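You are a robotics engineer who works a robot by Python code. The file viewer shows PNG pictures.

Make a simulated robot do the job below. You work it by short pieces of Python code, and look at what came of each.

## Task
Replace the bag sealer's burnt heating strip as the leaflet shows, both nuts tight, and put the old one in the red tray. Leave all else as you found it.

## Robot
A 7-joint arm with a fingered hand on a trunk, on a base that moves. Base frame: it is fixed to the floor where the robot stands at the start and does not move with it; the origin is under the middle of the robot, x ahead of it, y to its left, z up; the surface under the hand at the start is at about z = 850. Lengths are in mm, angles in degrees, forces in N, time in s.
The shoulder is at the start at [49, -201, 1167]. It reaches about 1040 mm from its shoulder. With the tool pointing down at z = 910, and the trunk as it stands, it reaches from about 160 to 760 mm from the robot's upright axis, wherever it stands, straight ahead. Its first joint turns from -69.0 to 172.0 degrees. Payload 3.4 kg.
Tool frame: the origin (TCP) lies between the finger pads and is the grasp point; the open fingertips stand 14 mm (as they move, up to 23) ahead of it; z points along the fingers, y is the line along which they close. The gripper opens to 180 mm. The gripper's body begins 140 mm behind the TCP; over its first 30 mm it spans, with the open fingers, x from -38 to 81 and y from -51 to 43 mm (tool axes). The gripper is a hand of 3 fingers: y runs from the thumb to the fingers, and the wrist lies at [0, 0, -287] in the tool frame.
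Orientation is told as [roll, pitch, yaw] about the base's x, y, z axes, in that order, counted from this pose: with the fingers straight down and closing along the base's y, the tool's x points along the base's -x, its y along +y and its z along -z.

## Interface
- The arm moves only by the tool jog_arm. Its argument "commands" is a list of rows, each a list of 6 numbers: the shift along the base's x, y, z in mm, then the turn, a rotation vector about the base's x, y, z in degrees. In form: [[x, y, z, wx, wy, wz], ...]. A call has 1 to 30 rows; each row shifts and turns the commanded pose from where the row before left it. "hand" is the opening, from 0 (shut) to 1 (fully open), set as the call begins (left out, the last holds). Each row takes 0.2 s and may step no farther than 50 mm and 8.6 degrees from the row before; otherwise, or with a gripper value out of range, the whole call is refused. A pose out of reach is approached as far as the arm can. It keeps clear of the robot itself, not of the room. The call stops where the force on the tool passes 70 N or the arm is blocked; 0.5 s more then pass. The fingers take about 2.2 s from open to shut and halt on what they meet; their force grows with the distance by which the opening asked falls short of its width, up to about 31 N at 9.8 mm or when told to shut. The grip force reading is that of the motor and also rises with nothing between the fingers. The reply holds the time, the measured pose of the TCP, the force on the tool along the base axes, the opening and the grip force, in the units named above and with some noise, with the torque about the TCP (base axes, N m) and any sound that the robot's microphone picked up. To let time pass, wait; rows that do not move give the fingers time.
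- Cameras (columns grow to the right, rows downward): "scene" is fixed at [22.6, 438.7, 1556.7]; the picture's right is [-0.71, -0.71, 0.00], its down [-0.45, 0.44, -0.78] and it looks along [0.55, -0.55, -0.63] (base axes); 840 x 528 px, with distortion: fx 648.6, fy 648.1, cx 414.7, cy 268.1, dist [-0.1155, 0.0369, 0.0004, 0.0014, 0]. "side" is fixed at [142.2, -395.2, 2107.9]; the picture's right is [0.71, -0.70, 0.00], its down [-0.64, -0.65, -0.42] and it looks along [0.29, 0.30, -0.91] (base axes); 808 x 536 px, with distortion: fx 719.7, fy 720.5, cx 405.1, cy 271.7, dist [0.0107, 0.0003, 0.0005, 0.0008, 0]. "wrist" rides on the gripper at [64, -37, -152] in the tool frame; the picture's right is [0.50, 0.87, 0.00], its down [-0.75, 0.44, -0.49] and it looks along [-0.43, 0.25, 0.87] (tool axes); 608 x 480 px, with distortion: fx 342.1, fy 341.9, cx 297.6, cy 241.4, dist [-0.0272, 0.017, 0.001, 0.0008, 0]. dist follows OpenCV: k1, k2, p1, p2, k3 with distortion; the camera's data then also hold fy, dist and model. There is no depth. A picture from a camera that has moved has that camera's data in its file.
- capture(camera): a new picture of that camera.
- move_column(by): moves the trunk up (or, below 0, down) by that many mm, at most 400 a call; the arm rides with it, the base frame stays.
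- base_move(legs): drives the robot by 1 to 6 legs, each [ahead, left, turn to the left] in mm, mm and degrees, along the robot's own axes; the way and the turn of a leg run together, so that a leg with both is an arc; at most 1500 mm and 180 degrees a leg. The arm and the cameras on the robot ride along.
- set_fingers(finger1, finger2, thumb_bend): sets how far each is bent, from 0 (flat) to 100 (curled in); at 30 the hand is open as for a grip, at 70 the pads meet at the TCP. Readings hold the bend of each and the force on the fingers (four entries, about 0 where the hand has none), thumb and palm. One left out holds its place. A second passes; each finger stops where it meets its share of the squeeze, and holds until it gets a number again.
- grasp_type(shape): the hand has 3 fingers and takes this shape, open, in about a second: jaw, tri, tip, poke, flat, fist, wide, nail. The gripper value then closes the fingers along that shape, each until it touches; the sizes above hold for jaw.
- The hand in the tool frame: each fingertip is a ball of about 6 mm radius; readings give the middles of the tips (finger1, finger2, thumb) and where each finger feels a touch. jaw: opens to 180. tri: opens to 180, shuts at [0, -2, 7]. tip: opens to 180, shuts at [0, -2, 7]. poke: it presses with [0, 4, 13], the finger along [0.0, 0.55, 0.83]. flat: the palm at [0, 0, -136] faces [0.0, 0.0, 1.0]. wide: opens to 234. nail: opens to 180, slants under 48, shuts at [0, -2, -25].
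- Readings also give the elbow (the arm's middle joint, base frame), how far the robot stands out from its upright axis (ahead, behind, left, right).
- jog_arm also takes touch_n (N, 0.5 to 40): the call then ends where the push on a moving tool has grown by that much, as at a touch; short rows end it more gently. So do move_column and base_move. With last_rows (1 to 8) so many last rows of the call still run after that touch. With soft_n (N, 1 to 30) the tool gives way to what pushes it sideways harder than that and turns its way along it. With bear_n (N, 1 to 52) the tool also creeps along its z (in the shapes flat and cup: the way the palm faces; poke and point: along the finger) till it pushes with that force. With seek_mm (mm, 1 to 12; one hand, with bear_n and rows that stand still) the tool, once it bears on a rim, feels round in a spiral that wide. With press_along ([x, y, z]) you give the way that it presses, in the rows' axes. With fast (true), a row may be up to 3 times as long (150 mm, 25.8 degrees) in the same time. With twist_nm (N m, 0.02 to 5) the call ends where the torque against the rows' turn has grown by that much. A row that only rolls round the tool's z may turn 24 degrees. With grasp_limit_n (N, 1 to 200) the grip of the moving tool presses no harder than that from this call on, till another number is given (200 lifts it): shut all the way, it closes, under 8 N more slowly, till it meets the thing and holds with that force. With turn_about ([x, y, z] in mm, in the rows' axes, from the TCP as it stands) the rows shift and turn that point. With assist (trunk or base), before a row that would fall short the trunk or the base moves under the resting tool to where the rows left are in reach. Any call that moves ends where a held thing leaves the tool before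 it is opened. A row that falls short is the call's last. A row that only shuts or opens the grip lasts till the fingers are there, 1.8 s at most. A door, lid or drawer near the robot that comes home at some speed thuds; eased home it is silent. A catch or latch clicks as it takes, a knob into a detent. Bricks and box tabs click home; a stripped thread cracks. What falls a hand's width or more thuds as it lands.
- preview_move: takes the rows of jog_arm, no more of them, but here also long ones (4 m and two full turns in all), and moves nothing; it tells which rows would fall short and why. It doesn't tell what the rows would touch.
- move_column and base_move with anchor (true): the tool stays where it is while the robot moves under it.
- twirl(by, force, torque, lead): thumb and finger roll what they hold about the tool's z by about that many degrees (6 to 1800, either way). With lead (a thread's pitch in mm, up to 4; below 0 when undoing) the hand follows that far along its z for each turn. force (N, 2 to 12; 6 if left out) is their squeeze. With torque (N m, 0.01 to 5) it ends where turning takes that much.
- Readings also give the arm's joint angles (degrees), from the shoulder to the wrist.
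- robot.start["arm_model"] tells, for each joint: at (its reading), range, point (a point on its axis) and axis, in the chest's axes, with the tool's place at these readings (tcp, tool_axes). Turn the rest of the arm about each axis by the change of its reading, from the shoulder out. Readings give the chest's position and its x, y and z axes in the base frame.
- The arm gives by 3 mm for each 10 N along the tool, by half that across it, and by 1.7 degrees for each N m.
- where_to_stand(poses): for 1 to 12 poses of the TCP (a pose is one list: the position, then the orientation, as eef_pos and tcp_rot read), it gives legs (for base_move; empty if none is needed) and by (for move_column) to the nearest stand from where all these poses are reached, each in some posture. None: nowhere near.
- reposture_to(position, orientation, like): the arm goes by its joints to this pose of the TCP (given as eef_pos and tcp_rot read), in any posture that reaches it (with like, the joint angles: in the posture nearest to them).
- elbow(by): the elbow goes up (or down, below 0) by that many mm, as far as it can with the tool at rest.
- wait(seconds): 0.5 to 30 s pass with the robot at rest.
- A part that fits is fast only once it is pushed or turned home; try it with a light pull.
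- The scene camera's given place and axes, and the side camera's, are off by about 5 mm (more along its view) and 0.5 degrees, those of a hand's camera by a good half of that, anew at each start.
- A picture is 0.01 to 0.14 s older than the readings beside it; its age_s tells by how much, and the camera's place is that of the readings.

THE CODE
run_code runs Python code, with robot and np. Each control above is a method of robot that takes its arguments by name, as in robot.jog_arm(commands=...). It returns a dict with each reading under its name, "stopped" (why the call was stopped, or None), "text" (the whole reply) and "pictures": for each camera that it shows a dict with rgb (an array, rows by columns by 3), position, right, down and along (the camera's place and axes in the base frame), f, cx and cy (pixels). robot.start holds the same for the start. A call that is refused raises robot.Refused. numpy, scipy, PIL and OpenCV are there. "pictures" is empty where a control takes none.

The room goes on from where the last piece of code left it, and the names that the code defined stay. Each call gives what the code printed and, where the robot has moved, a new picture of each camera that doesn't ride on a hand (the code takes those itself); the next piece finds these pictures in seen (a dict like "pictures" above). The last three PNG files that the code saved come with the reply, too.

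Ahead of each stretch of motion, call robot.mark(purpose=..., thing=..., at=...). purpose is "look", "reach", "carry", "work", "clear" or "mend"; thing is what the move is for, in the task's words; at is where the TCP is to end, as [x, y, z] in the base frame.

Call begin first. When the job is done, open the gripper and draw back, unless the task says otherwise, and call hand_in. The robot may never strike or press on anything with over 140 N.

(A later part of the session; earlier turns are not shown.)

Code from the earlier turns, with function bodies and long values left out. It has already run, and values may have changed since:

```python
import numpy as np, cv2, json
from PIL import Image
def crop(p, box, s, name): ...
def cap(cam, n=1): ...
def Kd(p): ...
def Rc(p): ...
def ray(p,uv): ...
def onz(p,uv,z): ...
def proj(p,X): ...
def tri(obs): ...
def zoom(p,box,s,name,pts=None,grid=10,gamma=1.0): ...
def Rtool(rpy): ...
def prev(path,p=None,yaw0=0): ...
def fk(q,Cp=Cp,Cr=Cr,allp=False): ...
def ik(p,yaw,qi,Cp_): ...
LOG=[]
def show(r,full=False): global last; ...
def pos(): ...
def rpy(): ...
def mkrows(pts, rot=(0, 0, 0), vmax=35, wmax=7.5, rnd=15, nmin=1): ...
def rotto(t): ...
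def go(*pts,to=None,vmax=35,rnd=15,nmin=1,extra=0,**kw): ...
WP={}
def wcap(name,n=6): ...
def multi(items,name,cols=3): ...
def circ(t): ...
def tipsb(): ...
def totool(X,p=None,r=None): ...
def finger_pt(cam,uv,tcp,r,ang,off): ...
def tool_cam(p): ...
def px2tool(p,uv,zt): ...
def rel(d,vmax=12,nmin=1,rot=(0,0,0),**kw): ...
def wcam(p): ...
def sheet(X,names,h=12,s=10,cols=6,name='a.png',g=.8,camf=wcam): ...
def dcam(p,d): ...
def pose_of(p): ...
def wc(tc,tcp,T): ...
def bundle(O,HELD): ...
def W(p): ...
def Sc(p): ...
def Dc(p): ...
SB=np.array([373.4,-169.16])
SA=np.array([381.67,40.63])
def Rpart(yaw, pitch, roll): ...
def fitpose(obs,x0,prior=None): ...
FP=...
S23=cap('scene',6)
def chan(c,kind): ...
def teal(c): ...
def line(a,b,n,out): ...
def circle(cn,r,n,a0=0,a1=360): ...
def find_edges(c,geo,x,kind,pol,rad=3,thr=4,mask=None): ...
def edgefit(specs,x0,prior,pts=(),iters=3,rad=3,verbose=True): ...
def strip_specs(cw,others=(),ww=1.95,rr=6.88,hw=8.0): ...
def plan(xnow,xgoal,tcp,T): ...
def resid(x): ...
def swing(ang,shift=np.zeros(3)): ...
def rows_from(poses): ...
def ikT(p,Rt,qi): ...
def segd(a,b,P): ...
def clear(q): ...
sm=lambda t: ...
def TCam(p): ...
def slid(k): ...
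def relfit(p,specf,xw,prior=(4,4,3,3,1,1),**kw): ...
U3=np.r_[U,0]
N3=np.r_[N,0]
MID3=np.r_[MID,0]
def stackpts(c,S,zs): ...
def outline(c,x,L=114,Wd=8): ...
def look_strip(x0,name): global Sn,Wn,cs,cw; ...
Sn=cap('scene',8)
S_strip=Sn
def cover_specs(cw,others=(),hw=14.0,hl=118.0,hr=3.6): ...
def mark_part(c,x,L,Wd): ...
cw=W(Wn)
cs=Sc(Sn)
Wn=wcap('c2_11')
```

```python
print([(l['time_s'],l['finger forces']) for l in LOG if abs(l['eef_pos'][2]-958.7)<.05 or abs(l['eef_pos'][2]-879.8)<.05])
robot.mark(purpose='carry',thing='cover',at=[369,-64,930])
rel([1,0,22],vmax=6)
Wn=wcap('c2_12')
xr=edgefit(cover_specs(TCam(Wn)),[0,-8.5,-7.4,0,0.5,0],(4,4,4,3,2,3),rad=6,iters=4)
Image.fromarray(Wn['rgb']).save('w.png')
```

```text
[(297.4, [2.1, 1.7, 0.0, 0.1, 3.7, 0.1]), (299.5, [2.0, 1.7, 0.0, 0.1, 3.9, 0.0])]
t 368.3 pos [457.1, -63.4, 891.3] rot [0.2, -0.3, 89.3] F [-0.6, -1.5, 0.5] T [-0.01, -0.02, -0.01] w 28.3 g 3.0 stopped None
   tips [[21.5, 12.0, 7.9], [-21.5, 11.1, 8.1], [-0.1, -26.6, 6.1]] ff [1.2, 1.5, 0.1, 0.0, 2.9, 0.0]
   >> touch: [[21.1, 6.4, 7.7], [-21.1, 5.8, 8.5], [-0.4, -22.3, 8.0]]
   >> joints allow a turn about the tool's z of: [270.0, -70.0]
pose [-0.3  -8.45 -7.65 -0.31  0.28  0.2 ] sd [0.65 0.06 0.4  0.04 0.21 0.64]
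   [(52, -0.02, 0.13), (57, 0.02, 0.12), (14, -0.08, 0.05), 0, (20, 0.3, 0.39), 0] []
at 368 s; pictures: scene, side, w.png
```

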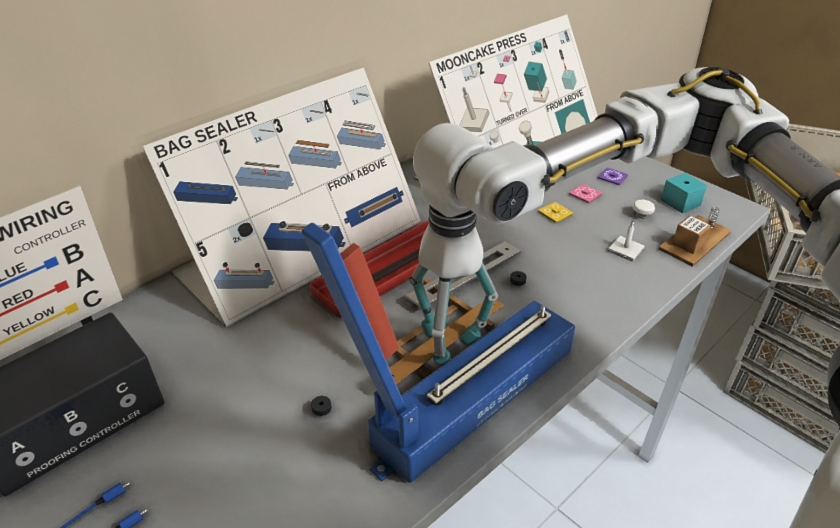

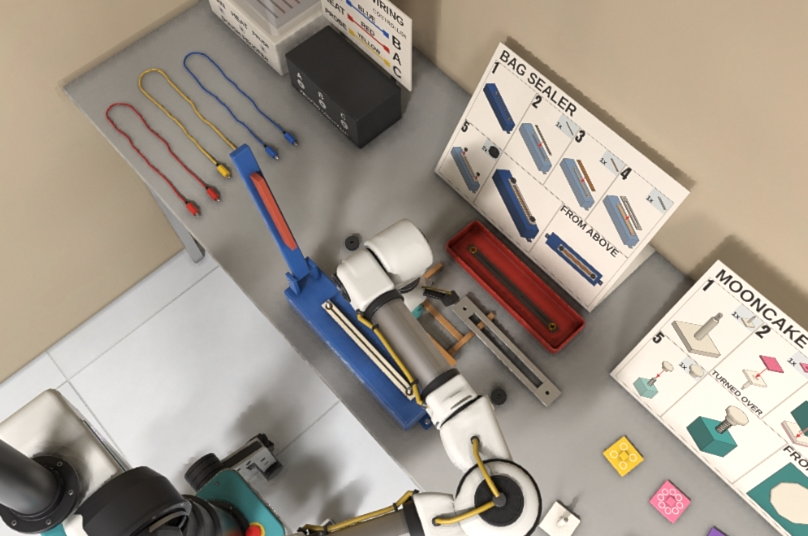

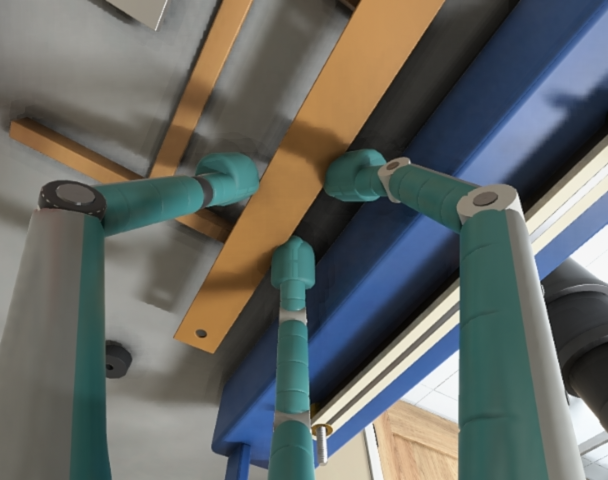

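```python
t=MID3-8.45*N3+0.5*U3
go([455,-63.5,958],[t[0]+6,t[1],960],[t[0],t[1],953.5],to=[0,0,88.05],vmax=18,rnd=28,extra=2)
def look_cover(x0,name):
    global Wn,Sn,cw,cs
    Wn=wcap(name); Sn=cap('scene',8)
    cw=W(Wn); cs=Sc(Sn); print(pose_of(Wn)[0])
    xr=edgefit(cover_specs(TCam(Wn)),[0,-8.5,-7.4,-0.3,0.5,0],(4,4,4,3,2,3),rad=5,iters=4)
    x=edgefit(cover_specs(cw,[cs]),x0,[5,5,3,3,2,1],rad=4,iters=4)
    R=Rpart(*x[3:]); hA=x[:3]+R@[105,0,0]; hB=x[:3]+R@[-105,0,0]; print(hA,hA[:2]-SA,hB,hB[:2]-SB)
    multi([(Sn,(440,385),20,11,stackpts(cs,SA,[918.3,940.7,hA[2]]),.8),(Sn,(543,308),20,11,stackpts(cs,SB,[918.3,940.7,hB[2]]),.8),(Wn,(202,335),20,11,stackpts(cw,SA,[918.3,940.7,hA[2]]),.7),(Wn,(390,20),20,11,None,.7)],'m.png',cols=2)
    return x
x=look_cover([377.5,-64.3,947,87.74,0.3,0],'c2_13')
```

```text
t 370.9 pos [371.0, -65.0, 954.7] rot [0.0, 0.4, 88.2] F [0.1, 0.4, 0.5] T [-0.01, -0.01, 0.0] w 28.3 g 2.4 stopped None
   tips [[21.5, 12.0, 7.9], [-21.5, 11.1, 8.1], [-0.1, -26.6, 6.1]] ff [1.3, 1.5, 0.0, 0.0, 2.8, 0.0]
   >> mean force: [-0.5, -0.24, -0.36]
   >> touch: [[20.5, 5.7, 8.1], [-21.1, 5.9, 8.5], [-0.1, -21.8, 8.3]]
   >> joints allow a turn about the tool's z of: [300.0, -80.0]
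[370.31 -65.01 954.49]
pose [-0.43 -8.63 -7.43 -0.36  0.3  -0.08] sd [0.69 0.06 0.4  0.04 0.22 0.64]
   [(52, -0.03, 0.11), (57, 0.0, 0.13), (14, -0.05, 0.05), 0, (20, 0.69, 0.49), 0] []
pose [378.94 -66.13 947.27  87.83   0.64  -0.37] sd [0.03 0.13 0.12 0.02 0.07 0.37]
   [(53, -0.02, 0.14), (57, 0.02, 0.13), (14, -0.05, 0.07), 0, (20, 0.69, 0.46), 0, (47, -0.07, 0.22), (29, -0.07, 0.19), (10, -0.05, 0.16), (3, -0.05, 0.09), (10, 0.44, 0.13), 0] []
[382.91  38.79 946.11] [ 1.24 -1.84] [ 374.96 -171.05  948.44] [ 1.56 -1.89]
at 371 s; pictures: scene, side, m.png
```

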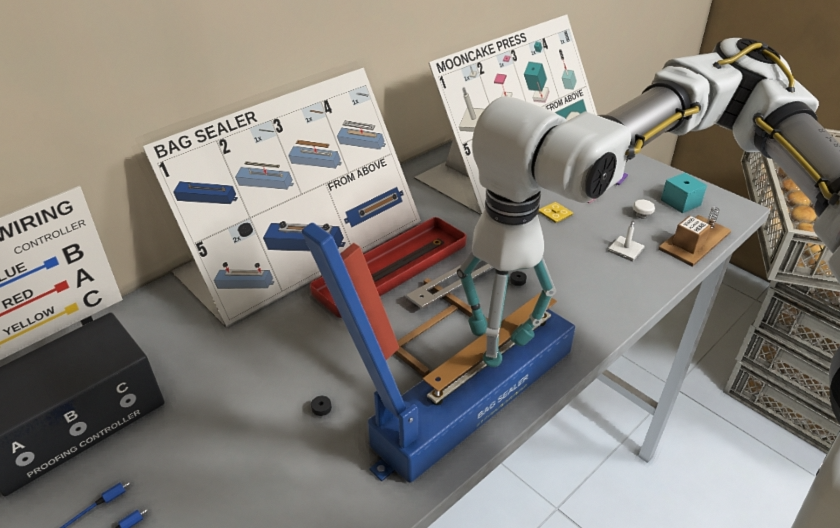

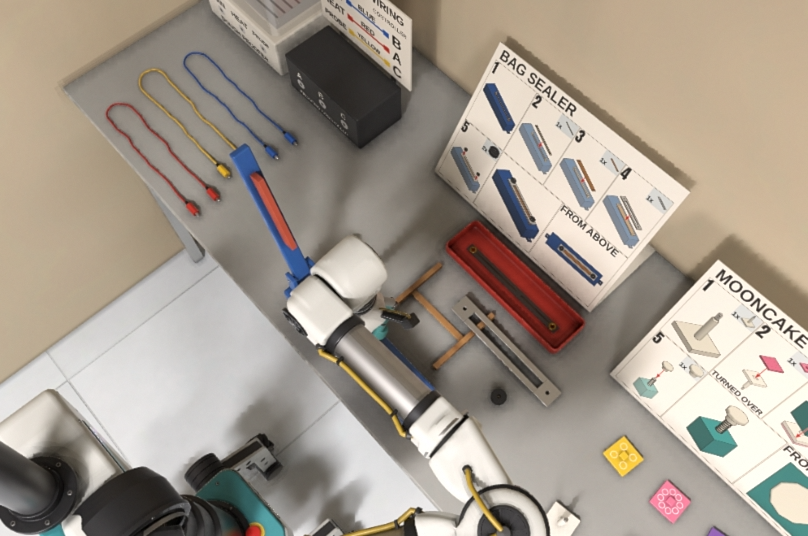

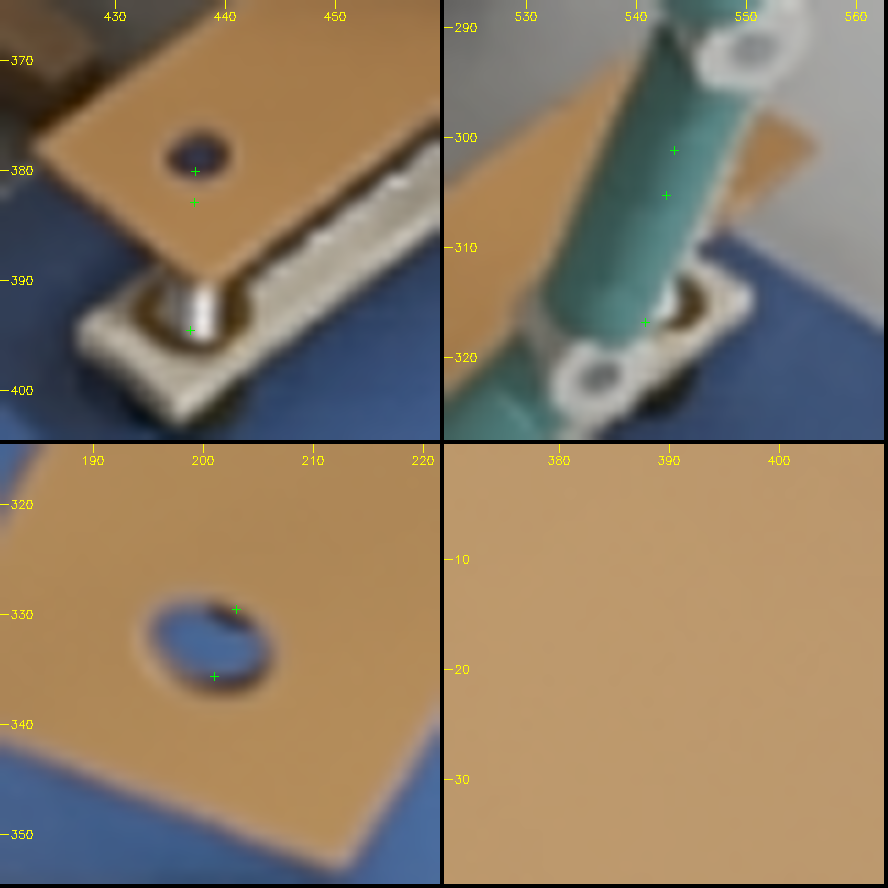

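```python
show(robot.jog_arm(commands=[[-0.7,0.9,-1,0,0,-0.05],[-0.6,0.8,-1.5,0,0,-0.05]]))
x=look_cover([377.6,-64.4,944.8,87.74,0.6,0],'c2_14')
```

```text
t 371.6 pos [369.3, -61.1, 951.1] rot [0.0, 0.4, 88.2] F [0.1, -0.1, -0.2] T [0.01, -0.02, 0.02] w 28.3 g 3.0 stopped None
   tips [[21.5, 12.0, 7.9], [-21.5, 11.1, 8.1], [-0.1, -26.6, 6.1]] ff [1.3, 1.6, 0.0, 0.1, 2.9, 0.0]
   >> touch: [[21.3, 6.4, 8.2], [-21.5, 5.3, 8.1], [0.1, -22.5, 8.3]]
   >> joints allow a turn about the tool's z of: [300.0, -80.0]
[369.53 -61.94 951.56]
pose [-0.43 -8.63 -7.4  -0.35  0.31 -0.14] sd [0.7  0.06 0.4  0.04 0.22 0.64]
   [(52, -0.04, 0.11), (57, 0.0, 0.13), (14, -0.03, 0.04), 0, (20, 0.73, 0.48), 0] []
pose [378.09 -64.06 944.36  87.76   0.29   0.04] sd [0.03 0.17 0.14 0.03 0.08 0.4 ]
   [(53, 0.09, 0.18), (55, -0.01, 0.12), (14, -0.15, 0.05), 0, (20, 0.82, 0.36), 0, (46, 0.23, 0.29), (28, -0.26, 0.49), (10, 0.4, 0.21), (2, -1.02, 0.05), (10, 0.32, 0.55), 0] []
[382.19  40.86 943.84] [0.52 0.23] [ 373.99 -168.97  944.88] [0.59 0.19]
at 372 s; pictures: scene, side, m.png
```

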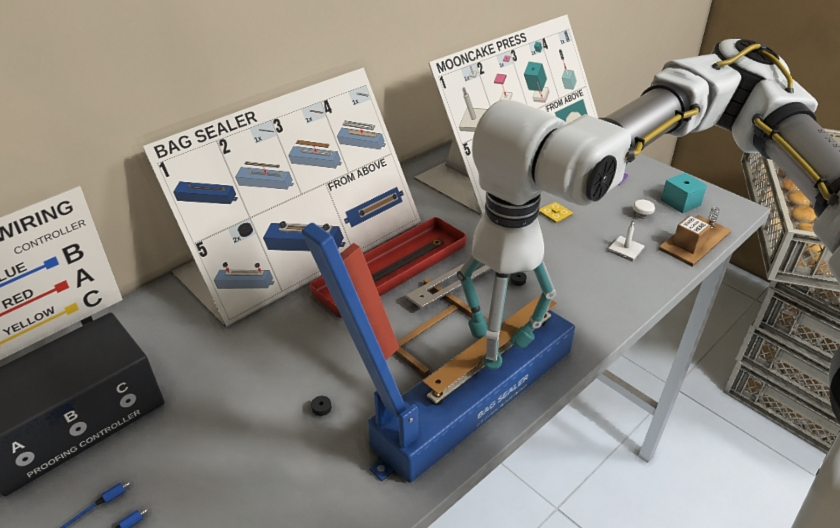

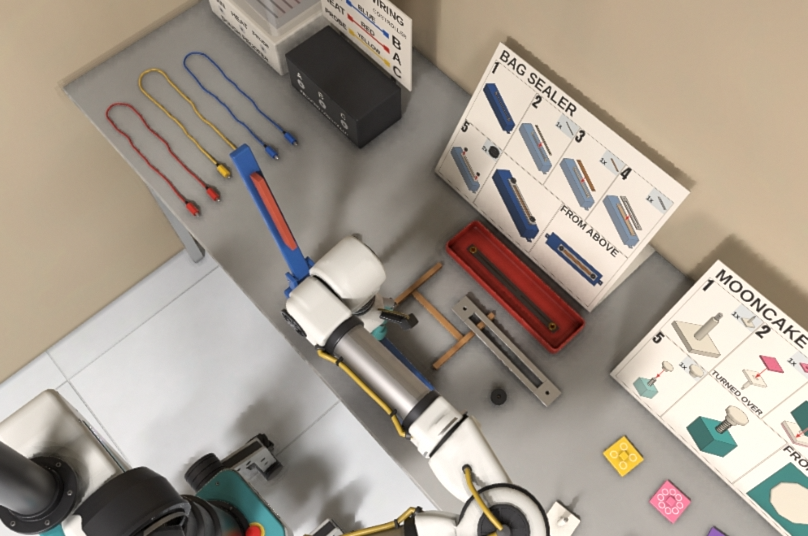

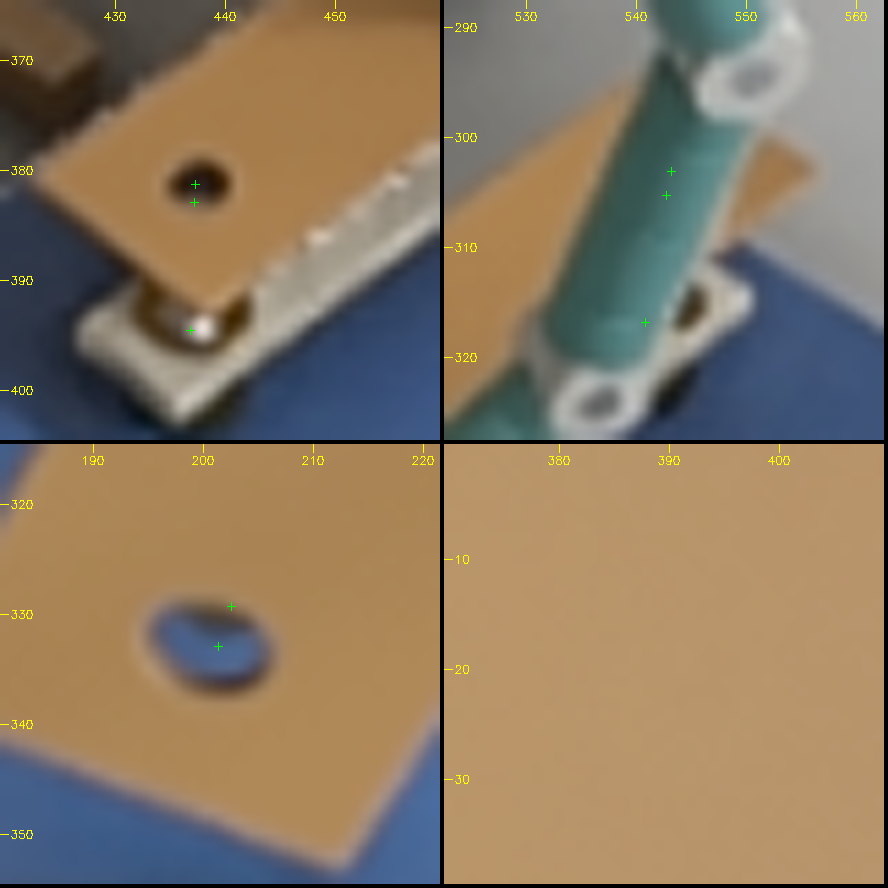

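```python
show(robot.jog_arm(commands=[[-0.2,0,-1,0,0,0],[0,0,-1.5,0,0,0],[0,0,-2,0,0,0],[0,0,-2,0,0,0],[0,0,-1.5,0,0,0]]))
x=look_cover([377.6,-64.3,936.4,87.74,0.3,0],'c2_15')
```

```text
t 372.9 pos [368.9, -61.1, 944.5] rot [0.0, 0.4, 88.2] F [-0.9, -0.8, -0.3] T [-0.05, 0.02, -0.02] w 28.3 g 2.6 stopped None
   tips [[21.5, 12.0, 7.9], [-21.5, 11.1, 8.1], [-0.1, -26.6, 6.1]] ff [1.2, 1.4, 0.1, 0.1, 2.8, 0.0]
   >> touch: [[21.4, 6.5, 7.4], [-20.9, 5.8, 7.7], [-0.1, -22.3, 7.4]]
   >> joints allow a turn about the tool's z of: [260.0, -80.0]
[369.03 -61.64 943.9 ]
pose [-1.07 -8.67 -7.17 -0.38  0.13 -0.29] sd [0.67 0.06 0.4  0.04 0.21 0.64]
   [(53, -0.03, 0.13), (57, 0.02, 0.13), (14, 0.01, 0.05), 0, (16, -0.29, 0.5), 0] []
pose [377.57 -63.56 936.55  87.71   0.27   0.09] sd [0.03 0.15 0.14 0.02 0.08 0.39]
   [(54, 0.03, 0.16), (55, -0.05, 0.12), (14, -0.11, 0.06), 0, (15, -0.07, 0.39), 0, (46, 0.21, 0.22), (30, -0.84, 0.51), (10, 0.24, 0.25), (3, -1.01, 0.01), (10, -0.48, 0.55), 0] []
[381.78  41.35 936.05] [0.11 0.72] [ 373.37 -168.47  937.05] [-0.03  0.69]
at 373 s; pictures: scene, side, m.png
```

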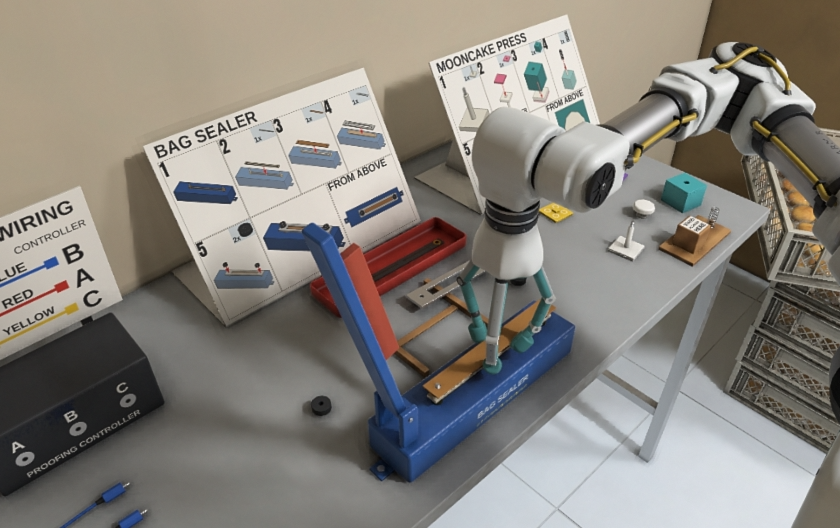

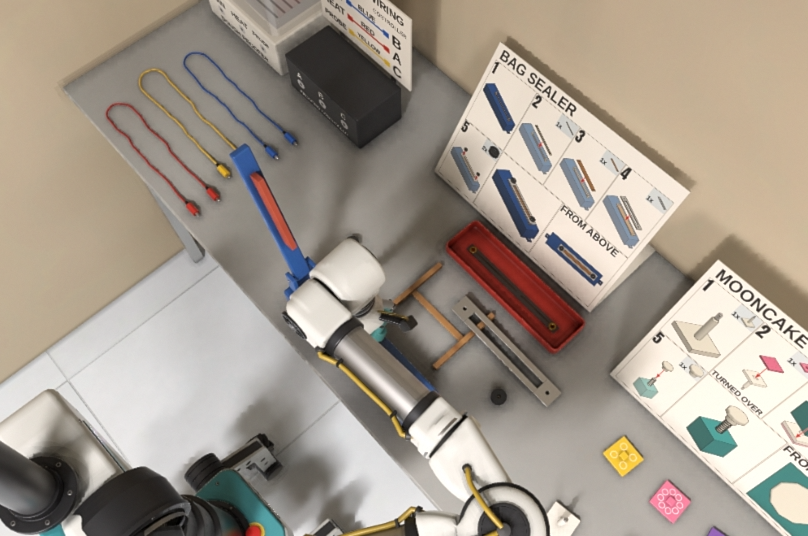

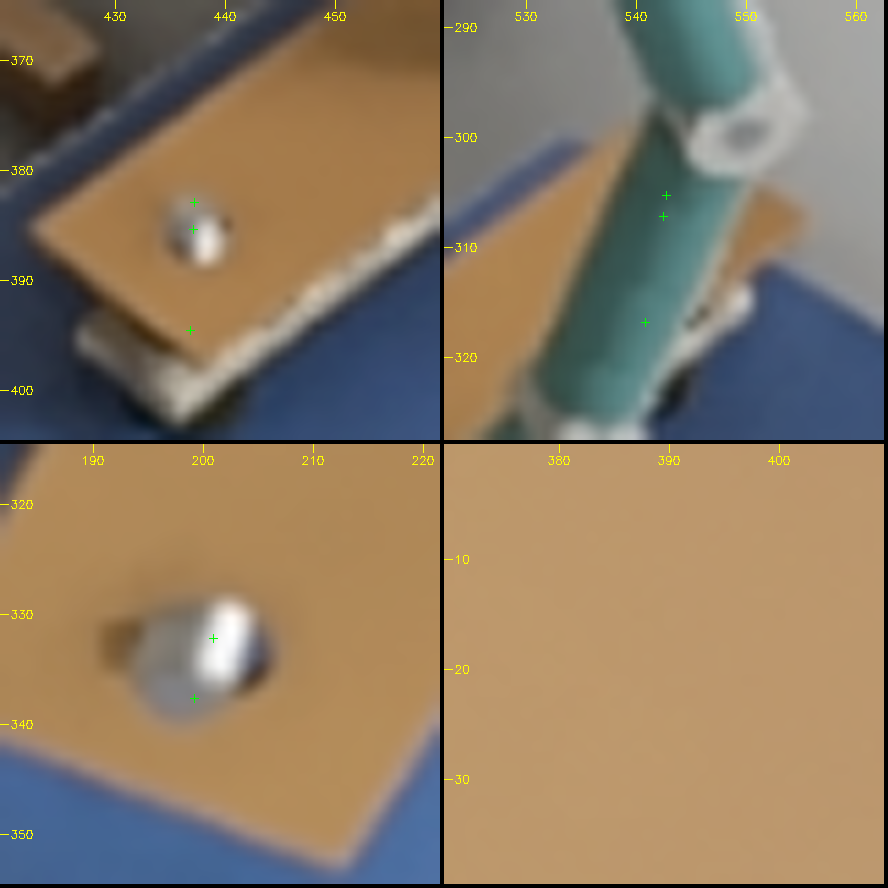

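```python
rel([0.4,-0.6,-12.6],vmax=4,touch_n=4)
x=look_cover([377.6,-64.3,924,87.74,0.3,0],'c2_16')
Dn=cap('side',8)
zoom(Dn,(430,210,600,420),4.5,'d.png',gamma=.8)
zoom(S_strip,(300,200,540,330),4,'s.png',gamma=.8)
print(FP)
```

```text
t 374.2 pos [369.1, -62.2, 931.1] rot [0.0, 0.4, 88.2] F [0.0, -0.2, -0.5] T [-0.01, 0.04, 0.01] w 28.3 g 3.5 stopped None
   tips [[21.5, 12.0, 7.9], [-21.5, 11.1, 8.1], [-0.1, -26.6, 6.1]] ff [1.2, 1.5, 0.0, 0.0, 2.8, 0.0]
   >> touch: [[21.5, 5.4, 7.3], [-21.0, 6.2, 8.1], [-0.5, -22.1, 8.1]]
   >> joints allow a turn about the tool's z of: [260.0, -80.0]
[369.41 -63.32 930.76]
pose [-1.09 -8.69 -7.08 -0.38  0.17 -0.33] sd [0.65 0.06 0.4  0.04 0.21 0.64]
   [(53, -0.03, 0.12), (56, 0.02, 0.14), (12, 0.02, 0.1), 0, (15, -0.16, 0.39), 0] []
pose [378.05 -64.83 923.77  87.82   0.64  -0.6 ] sd [0.03 0.13 0.13 0.02 0.08 0.38]
   [(53, -0.04, 0.11), (57, 0.01, 0.14), (12, 0.04, 0.11), 0, (15, -0.11, 0.4), 0, (46, -0.05, 0.13), (29, -0.29, 0.2), (10, -0.0, 0.18), (3, -0.22, 0.07), (8, -0.0, 0.4), 0] []
[382.03  40.08 922.59] [ 0.36 -0.55] [ 374.06 -169.75  924.94] [ 0.66 -0.59]
{'hB': (-105, 0, 0), 'hA': (105, 0, 0), 'sBf': (-88, -19, 0), 'sBn': (-88, 19, 0), 'iBf': (-88, -8, 0), 'iBn': (-88, 8, 0), 'sAf': (88, -19, 0), 'sAn': (88, 19, 0), 'iAf': (88, -8, 0), 'iAn': (88, 8, 0), 'eAf': (122, -19, 0), 'eAn': (122, 19, 0), 'eBf': (-122, -19, 0), 'eBn': (-122, 19, 0)}
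at 374 s; pictures: scene, side, m.png, d.png, s.png
```

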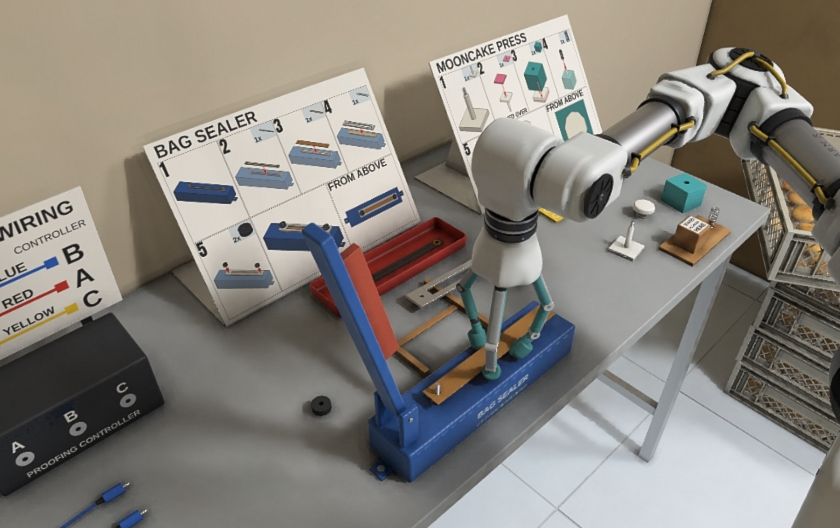

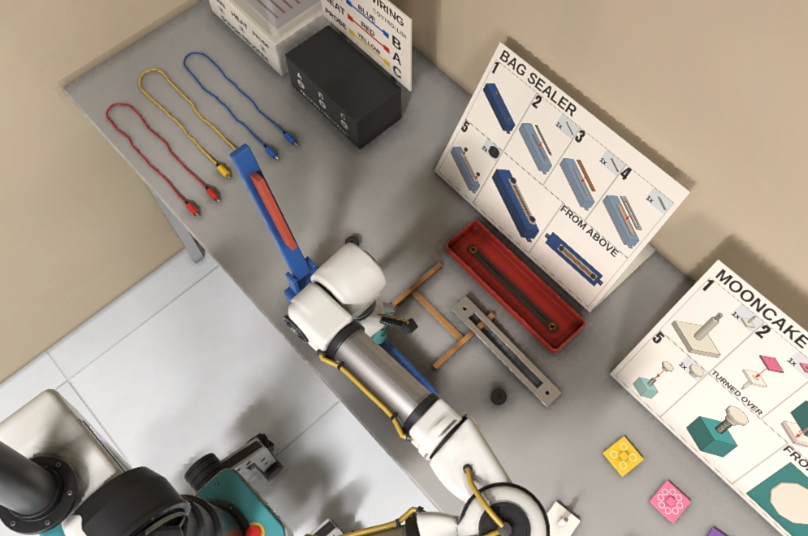

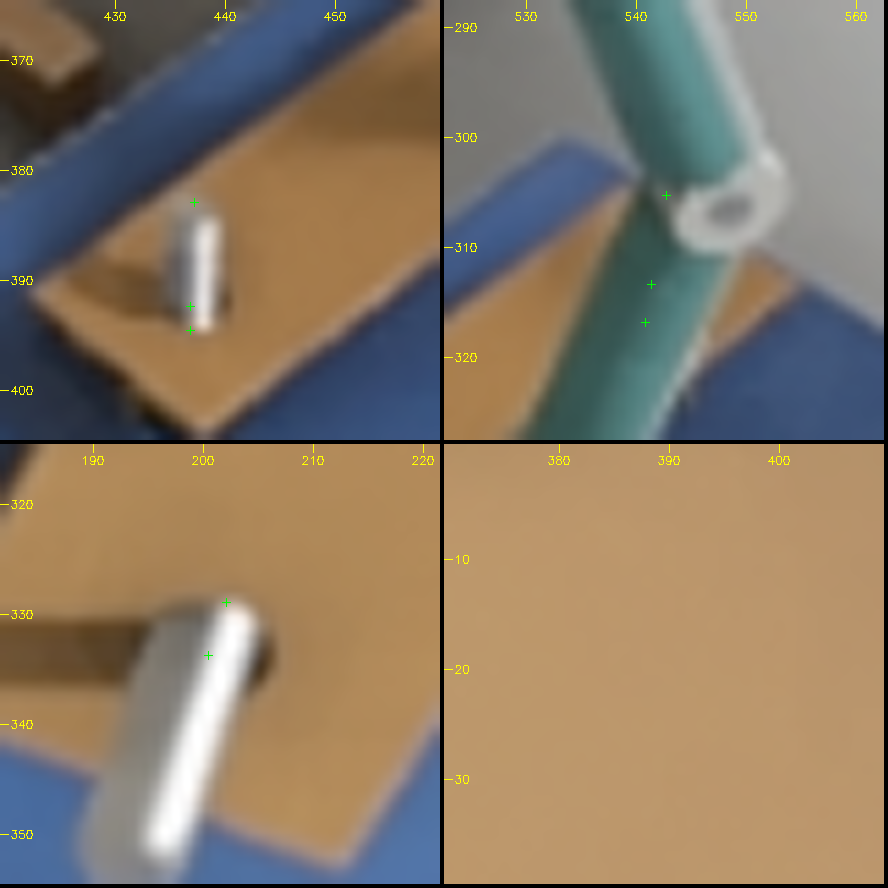

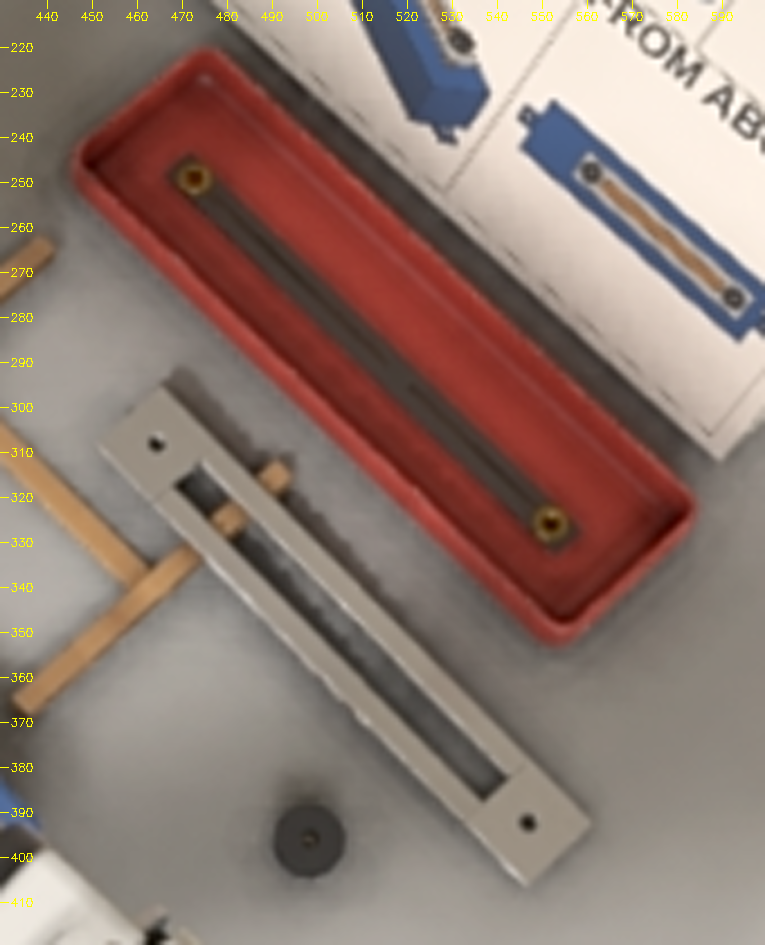

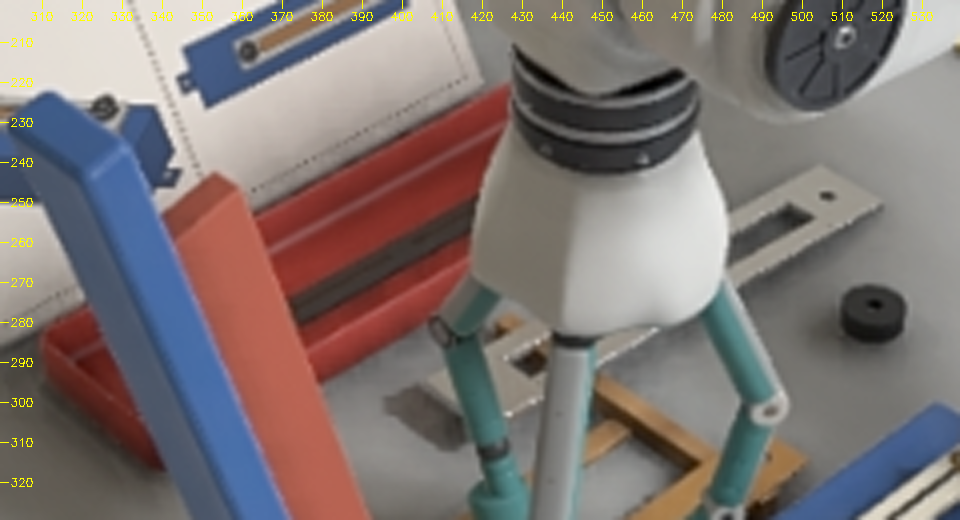

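```python
cd=Dc(Dn); cs0=Sc(S_strip)
obs=[(cd,FP['hA'],(464.3,308.2)),(cd,FP['hB'],(546.9,392.3)),(cs0,FP['hB'],(506.4,248.5)),(cs0,FP['hA'],(421.5,296.0)),(cd,FP['eBf'],(560.7,392.5)),(cd,FP['eBn'],(546.3,406.3)),(cd,FP['eAf'],(465.3,294.8)),(cd,FP['eAn'],(451.2,308.5))]
xf=fitpose(obs,[564,-224,861,87,-3.2,0],prior=[10,10,3,5,1,.3])
for uv in [(500,304),(520,322.5),(540,341)]:
    print(uv,onz(cd,uv,870),onz(cd,uv,880))
print(tri([(cd,(553,350.5)),(Sc(Sn),(465.5,237))]))
tcp,T=pose_of(WP['c2_9'])
for a,b in [((422,312),(189,183)),((409.5,282),(50,190))]:
    X,e=tri([(cs0,a),(W(WP['c2_9']),b)]); print(X,e,T.T@(X-tcp))
zoom(Sn,(400,205,480,285),10,'s.png')
for k in ['w21','w22','w23','w24','w25']: print(k,WP[k]['tcp'],WP[k]['rpy'],WP[k]['tips'].round(0).tolist())
Image.fromarray(np.hstack([WP['w21']['rgb'],WP['w24']['rgb']])).save('w.png')
```

```text
pose [ 561.72 -224.8   862.64   87.58   -3.53   -0.  ] sd [0.39 0.29 0.66 0.19 0.34 0.3 ] res [0.1 0.2 0.1 0.5 0.5 0.6 0.4 0.9]
(500, 304) [ 618.47 -161.1   870.  ] [ 614.62 -162.99  880.  ]
(520, 322.5) [ 617.3 -211.1  870. ] [ 613.46 -212.59  880.  ]
(540, 341) [ 616.15 -259.95  870.  ] [ 612.32 -261.04  880.  ]
(array([ 618.73, -288.06,  871.32]), [0.2, 0.2])
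[508.11 -65.32 907.11] [2.23, 2.23] [  0.43 -50.04 -25.15]
[535.4  -65.9  947.89] [1.86, 1.86] [  0.06 -77.19 -66.03]
w21 [366.6 -77.8 931.9] [ 0.1  0.  87.8] [[13.0, 14.0, 5.0], [-16.0, 14.0, 5.0], [0.0, -32.0, 7.0]]
w22 [368.7 -76.1 956.6] [ 0.   0.  87.8] [[9.0, 12.0, 3.0], [-12.0, 12.0, 4.0], [-0.0, -33.0, 7.0]]
w23 [ 548.2 -242.5  888.5] [ 2.9  0.1 88.4] [[10.0, 11.0, 4.0], [-14.0, 11.0, 5.0], [0.0, -34.0, 7.0]]
w24 [ 551.4 -238.6  864.9] [ 3.  -0.1 88.4] [[13.0, 13.0, 6.0], [-15.0, 12.0, 6.0], [0.0, -34.0, 7.0]]
w25 [ 551.4 -238.7  865.3] [ 3.   0.  88.4] [[32.0, 19.0, 7.0], [-32.0, 19.0, 7.0], [-0.0, -44.0, 9.0]]
at 374 s; pictures: s.png, w.png
```

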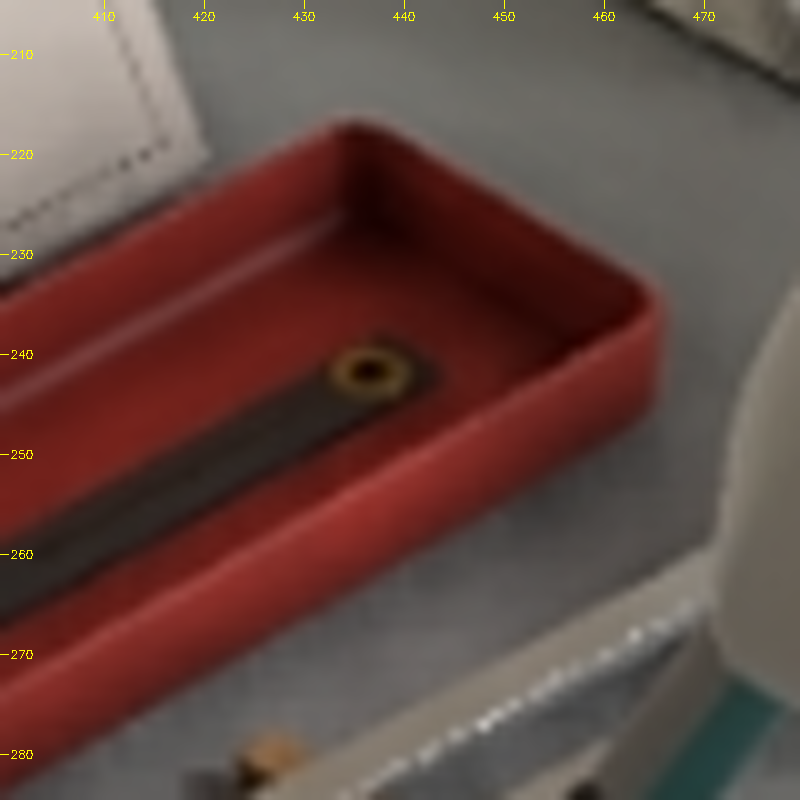

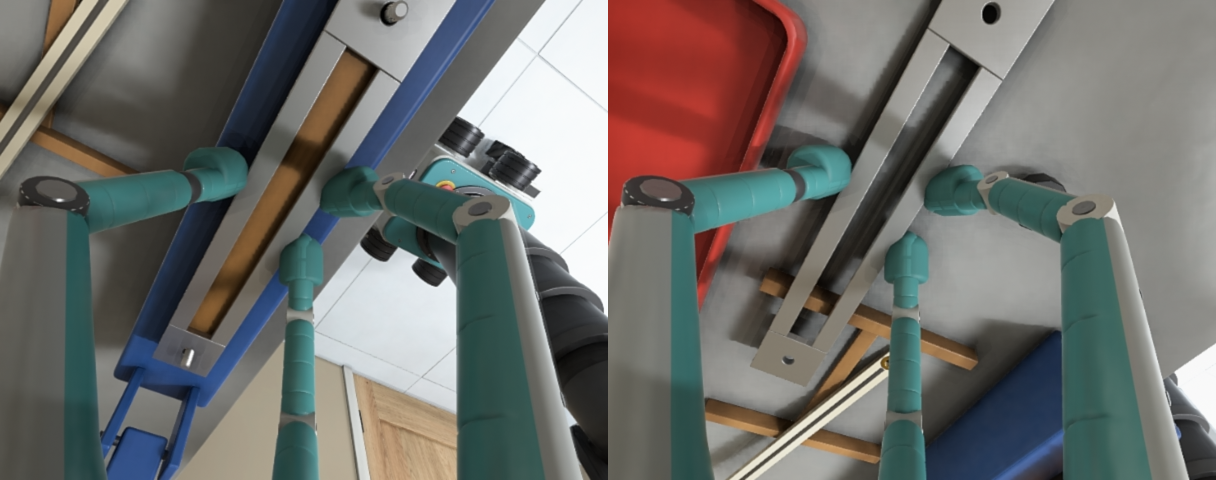

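```python
tcp,T=pose_of(WP['c2_9'])
def onplane(c,uv,p0,n):
    o,r=ray(c,uv); return o+r*((p0-o)@n)/(r@n)
prof=[tuple(proj(cs0,tcp+T@np.array([0,-r_,z_]))[0]) for r_,z_ in [(35,7.5),(45,0),(55,-7),(60,-12),(65,-7),(70,-12),(77,-66)]]
zoom(S_strip,(395,270,455,350),11,'s.png',pts=prof,gamma=.8)
cw9=W(WP['c2_9'])
prof=[tuple(proj(cw9,tcp+T@np.array([0,-r_,z_]))[0]) for r_,z_ in [(35,7.5),(45,0),(55,-7),(60,-12),(65,-7),(70,-12),(77,-66)]]
zoom(WP['c2_9'],(10,120,260,260),4,'w.png',pts=prof,gamma=.8)
for uv in [(243,170),(235,148),(215,143),(190,145),(177,160),(189,183),(180,168),(50,190)]:
    print(uv,(T.T@(onplane(cw9,uv,tcp,T[:,0])-tcp)).round(1))
```

```text
(243, 170) [ -0.  -31.3  21.7]
(235, 148) [ -0.  -40.5  48.5]
(215, 143) [ -0.  -50.9  39. ]
(190, 145) [ -0.  -59.4  17.6]
(177, 160) [  0.  -58.4  -6.4]
(189, 183) [  0.  -48.5 -21.5]
(180, 168) [ -0.  -55.1 -12.4]
(50, 190) [  0.  -76.  -64.4]
at 374 s; pictures: s.png, w.png
```

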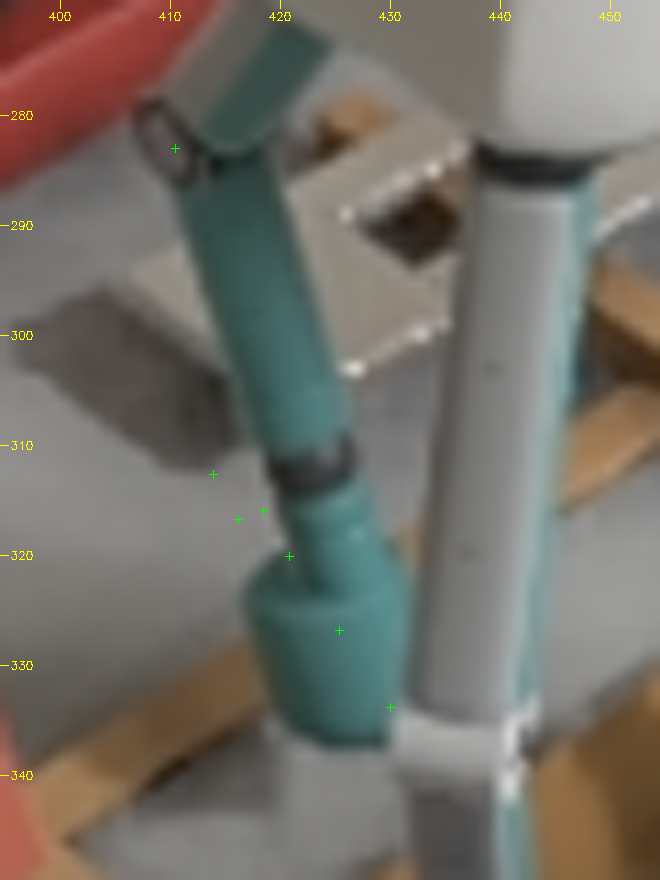

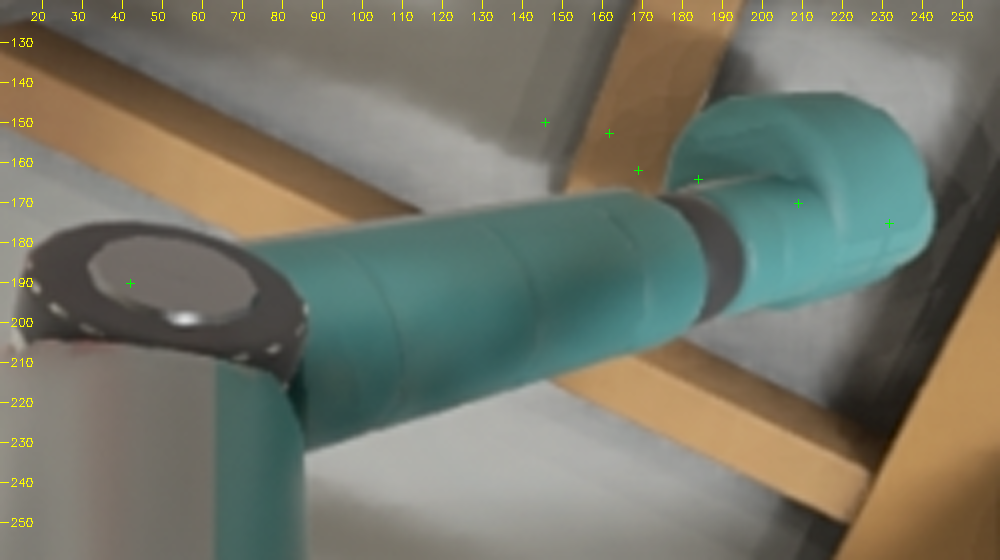

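```python
robot.mark(purpose='reach',thing='steel frame',at=[551.3,-224.3,867])
show(robot.set_fingers(finger1=58.3,finger2=58.3,thumb_bend=55.8))
p=pos()
go(p+[0,0,28],[470,-135,955],[550.8,-225.3,925],[551.2,-225,884],to=[3.3,0,87.6],vmax=35,rnd=25,extra=1,grasp_limit_n=9)
Wn=wcap('c2_17'); Sn=cap('scene',8); Dn=cap('side',8); S_cover=Sn
Image.fromarray(Wn['rgb']).save('w.png')
multi([(S23,(490,350),80,5,None,.8),(Sn,(490,350),80,5,None,.8)],'s.png',cols=2)
```

```text
t 375.4 pos [369.2, -62.5, 930.8] rot [0.0, 0.4, 88.2] F [-0.2, 0.0, -0.8] T [0.01, 0.01, 0.0] w 47.8 g 0.0 stopped None
   tips [[28.5, 16.6, 7.6], [-28.9, 17.1, 7.7], [0.5, -40.3, 6.9]] ff [0.0, 0.0, 0.0, 0.1, 0.0, 0.0]
   >> mean force: [-0.15, 0.33, -0.07]
t 378.2 pos [550.2, -224.7, 884.7] rot [3.4, -0.1, 87.3] F [-0.1, 0.4, -0.4] T [0.01, 0.01, -0.01] w 47.8 g 0.0 stopped None
   tips [[28.5, 16.6, 7.6], [-28.9, 17.1, 7.7], [0.5, -40.3, 6.9]] ff [0.0, 0.1, 0.1, 0.0, 0.0, 0.1]
   >> joints allow a turn about the tool's z of: [300.0, -40.0]
at 378 s; pictures: scene, side, w.png, s.png
```

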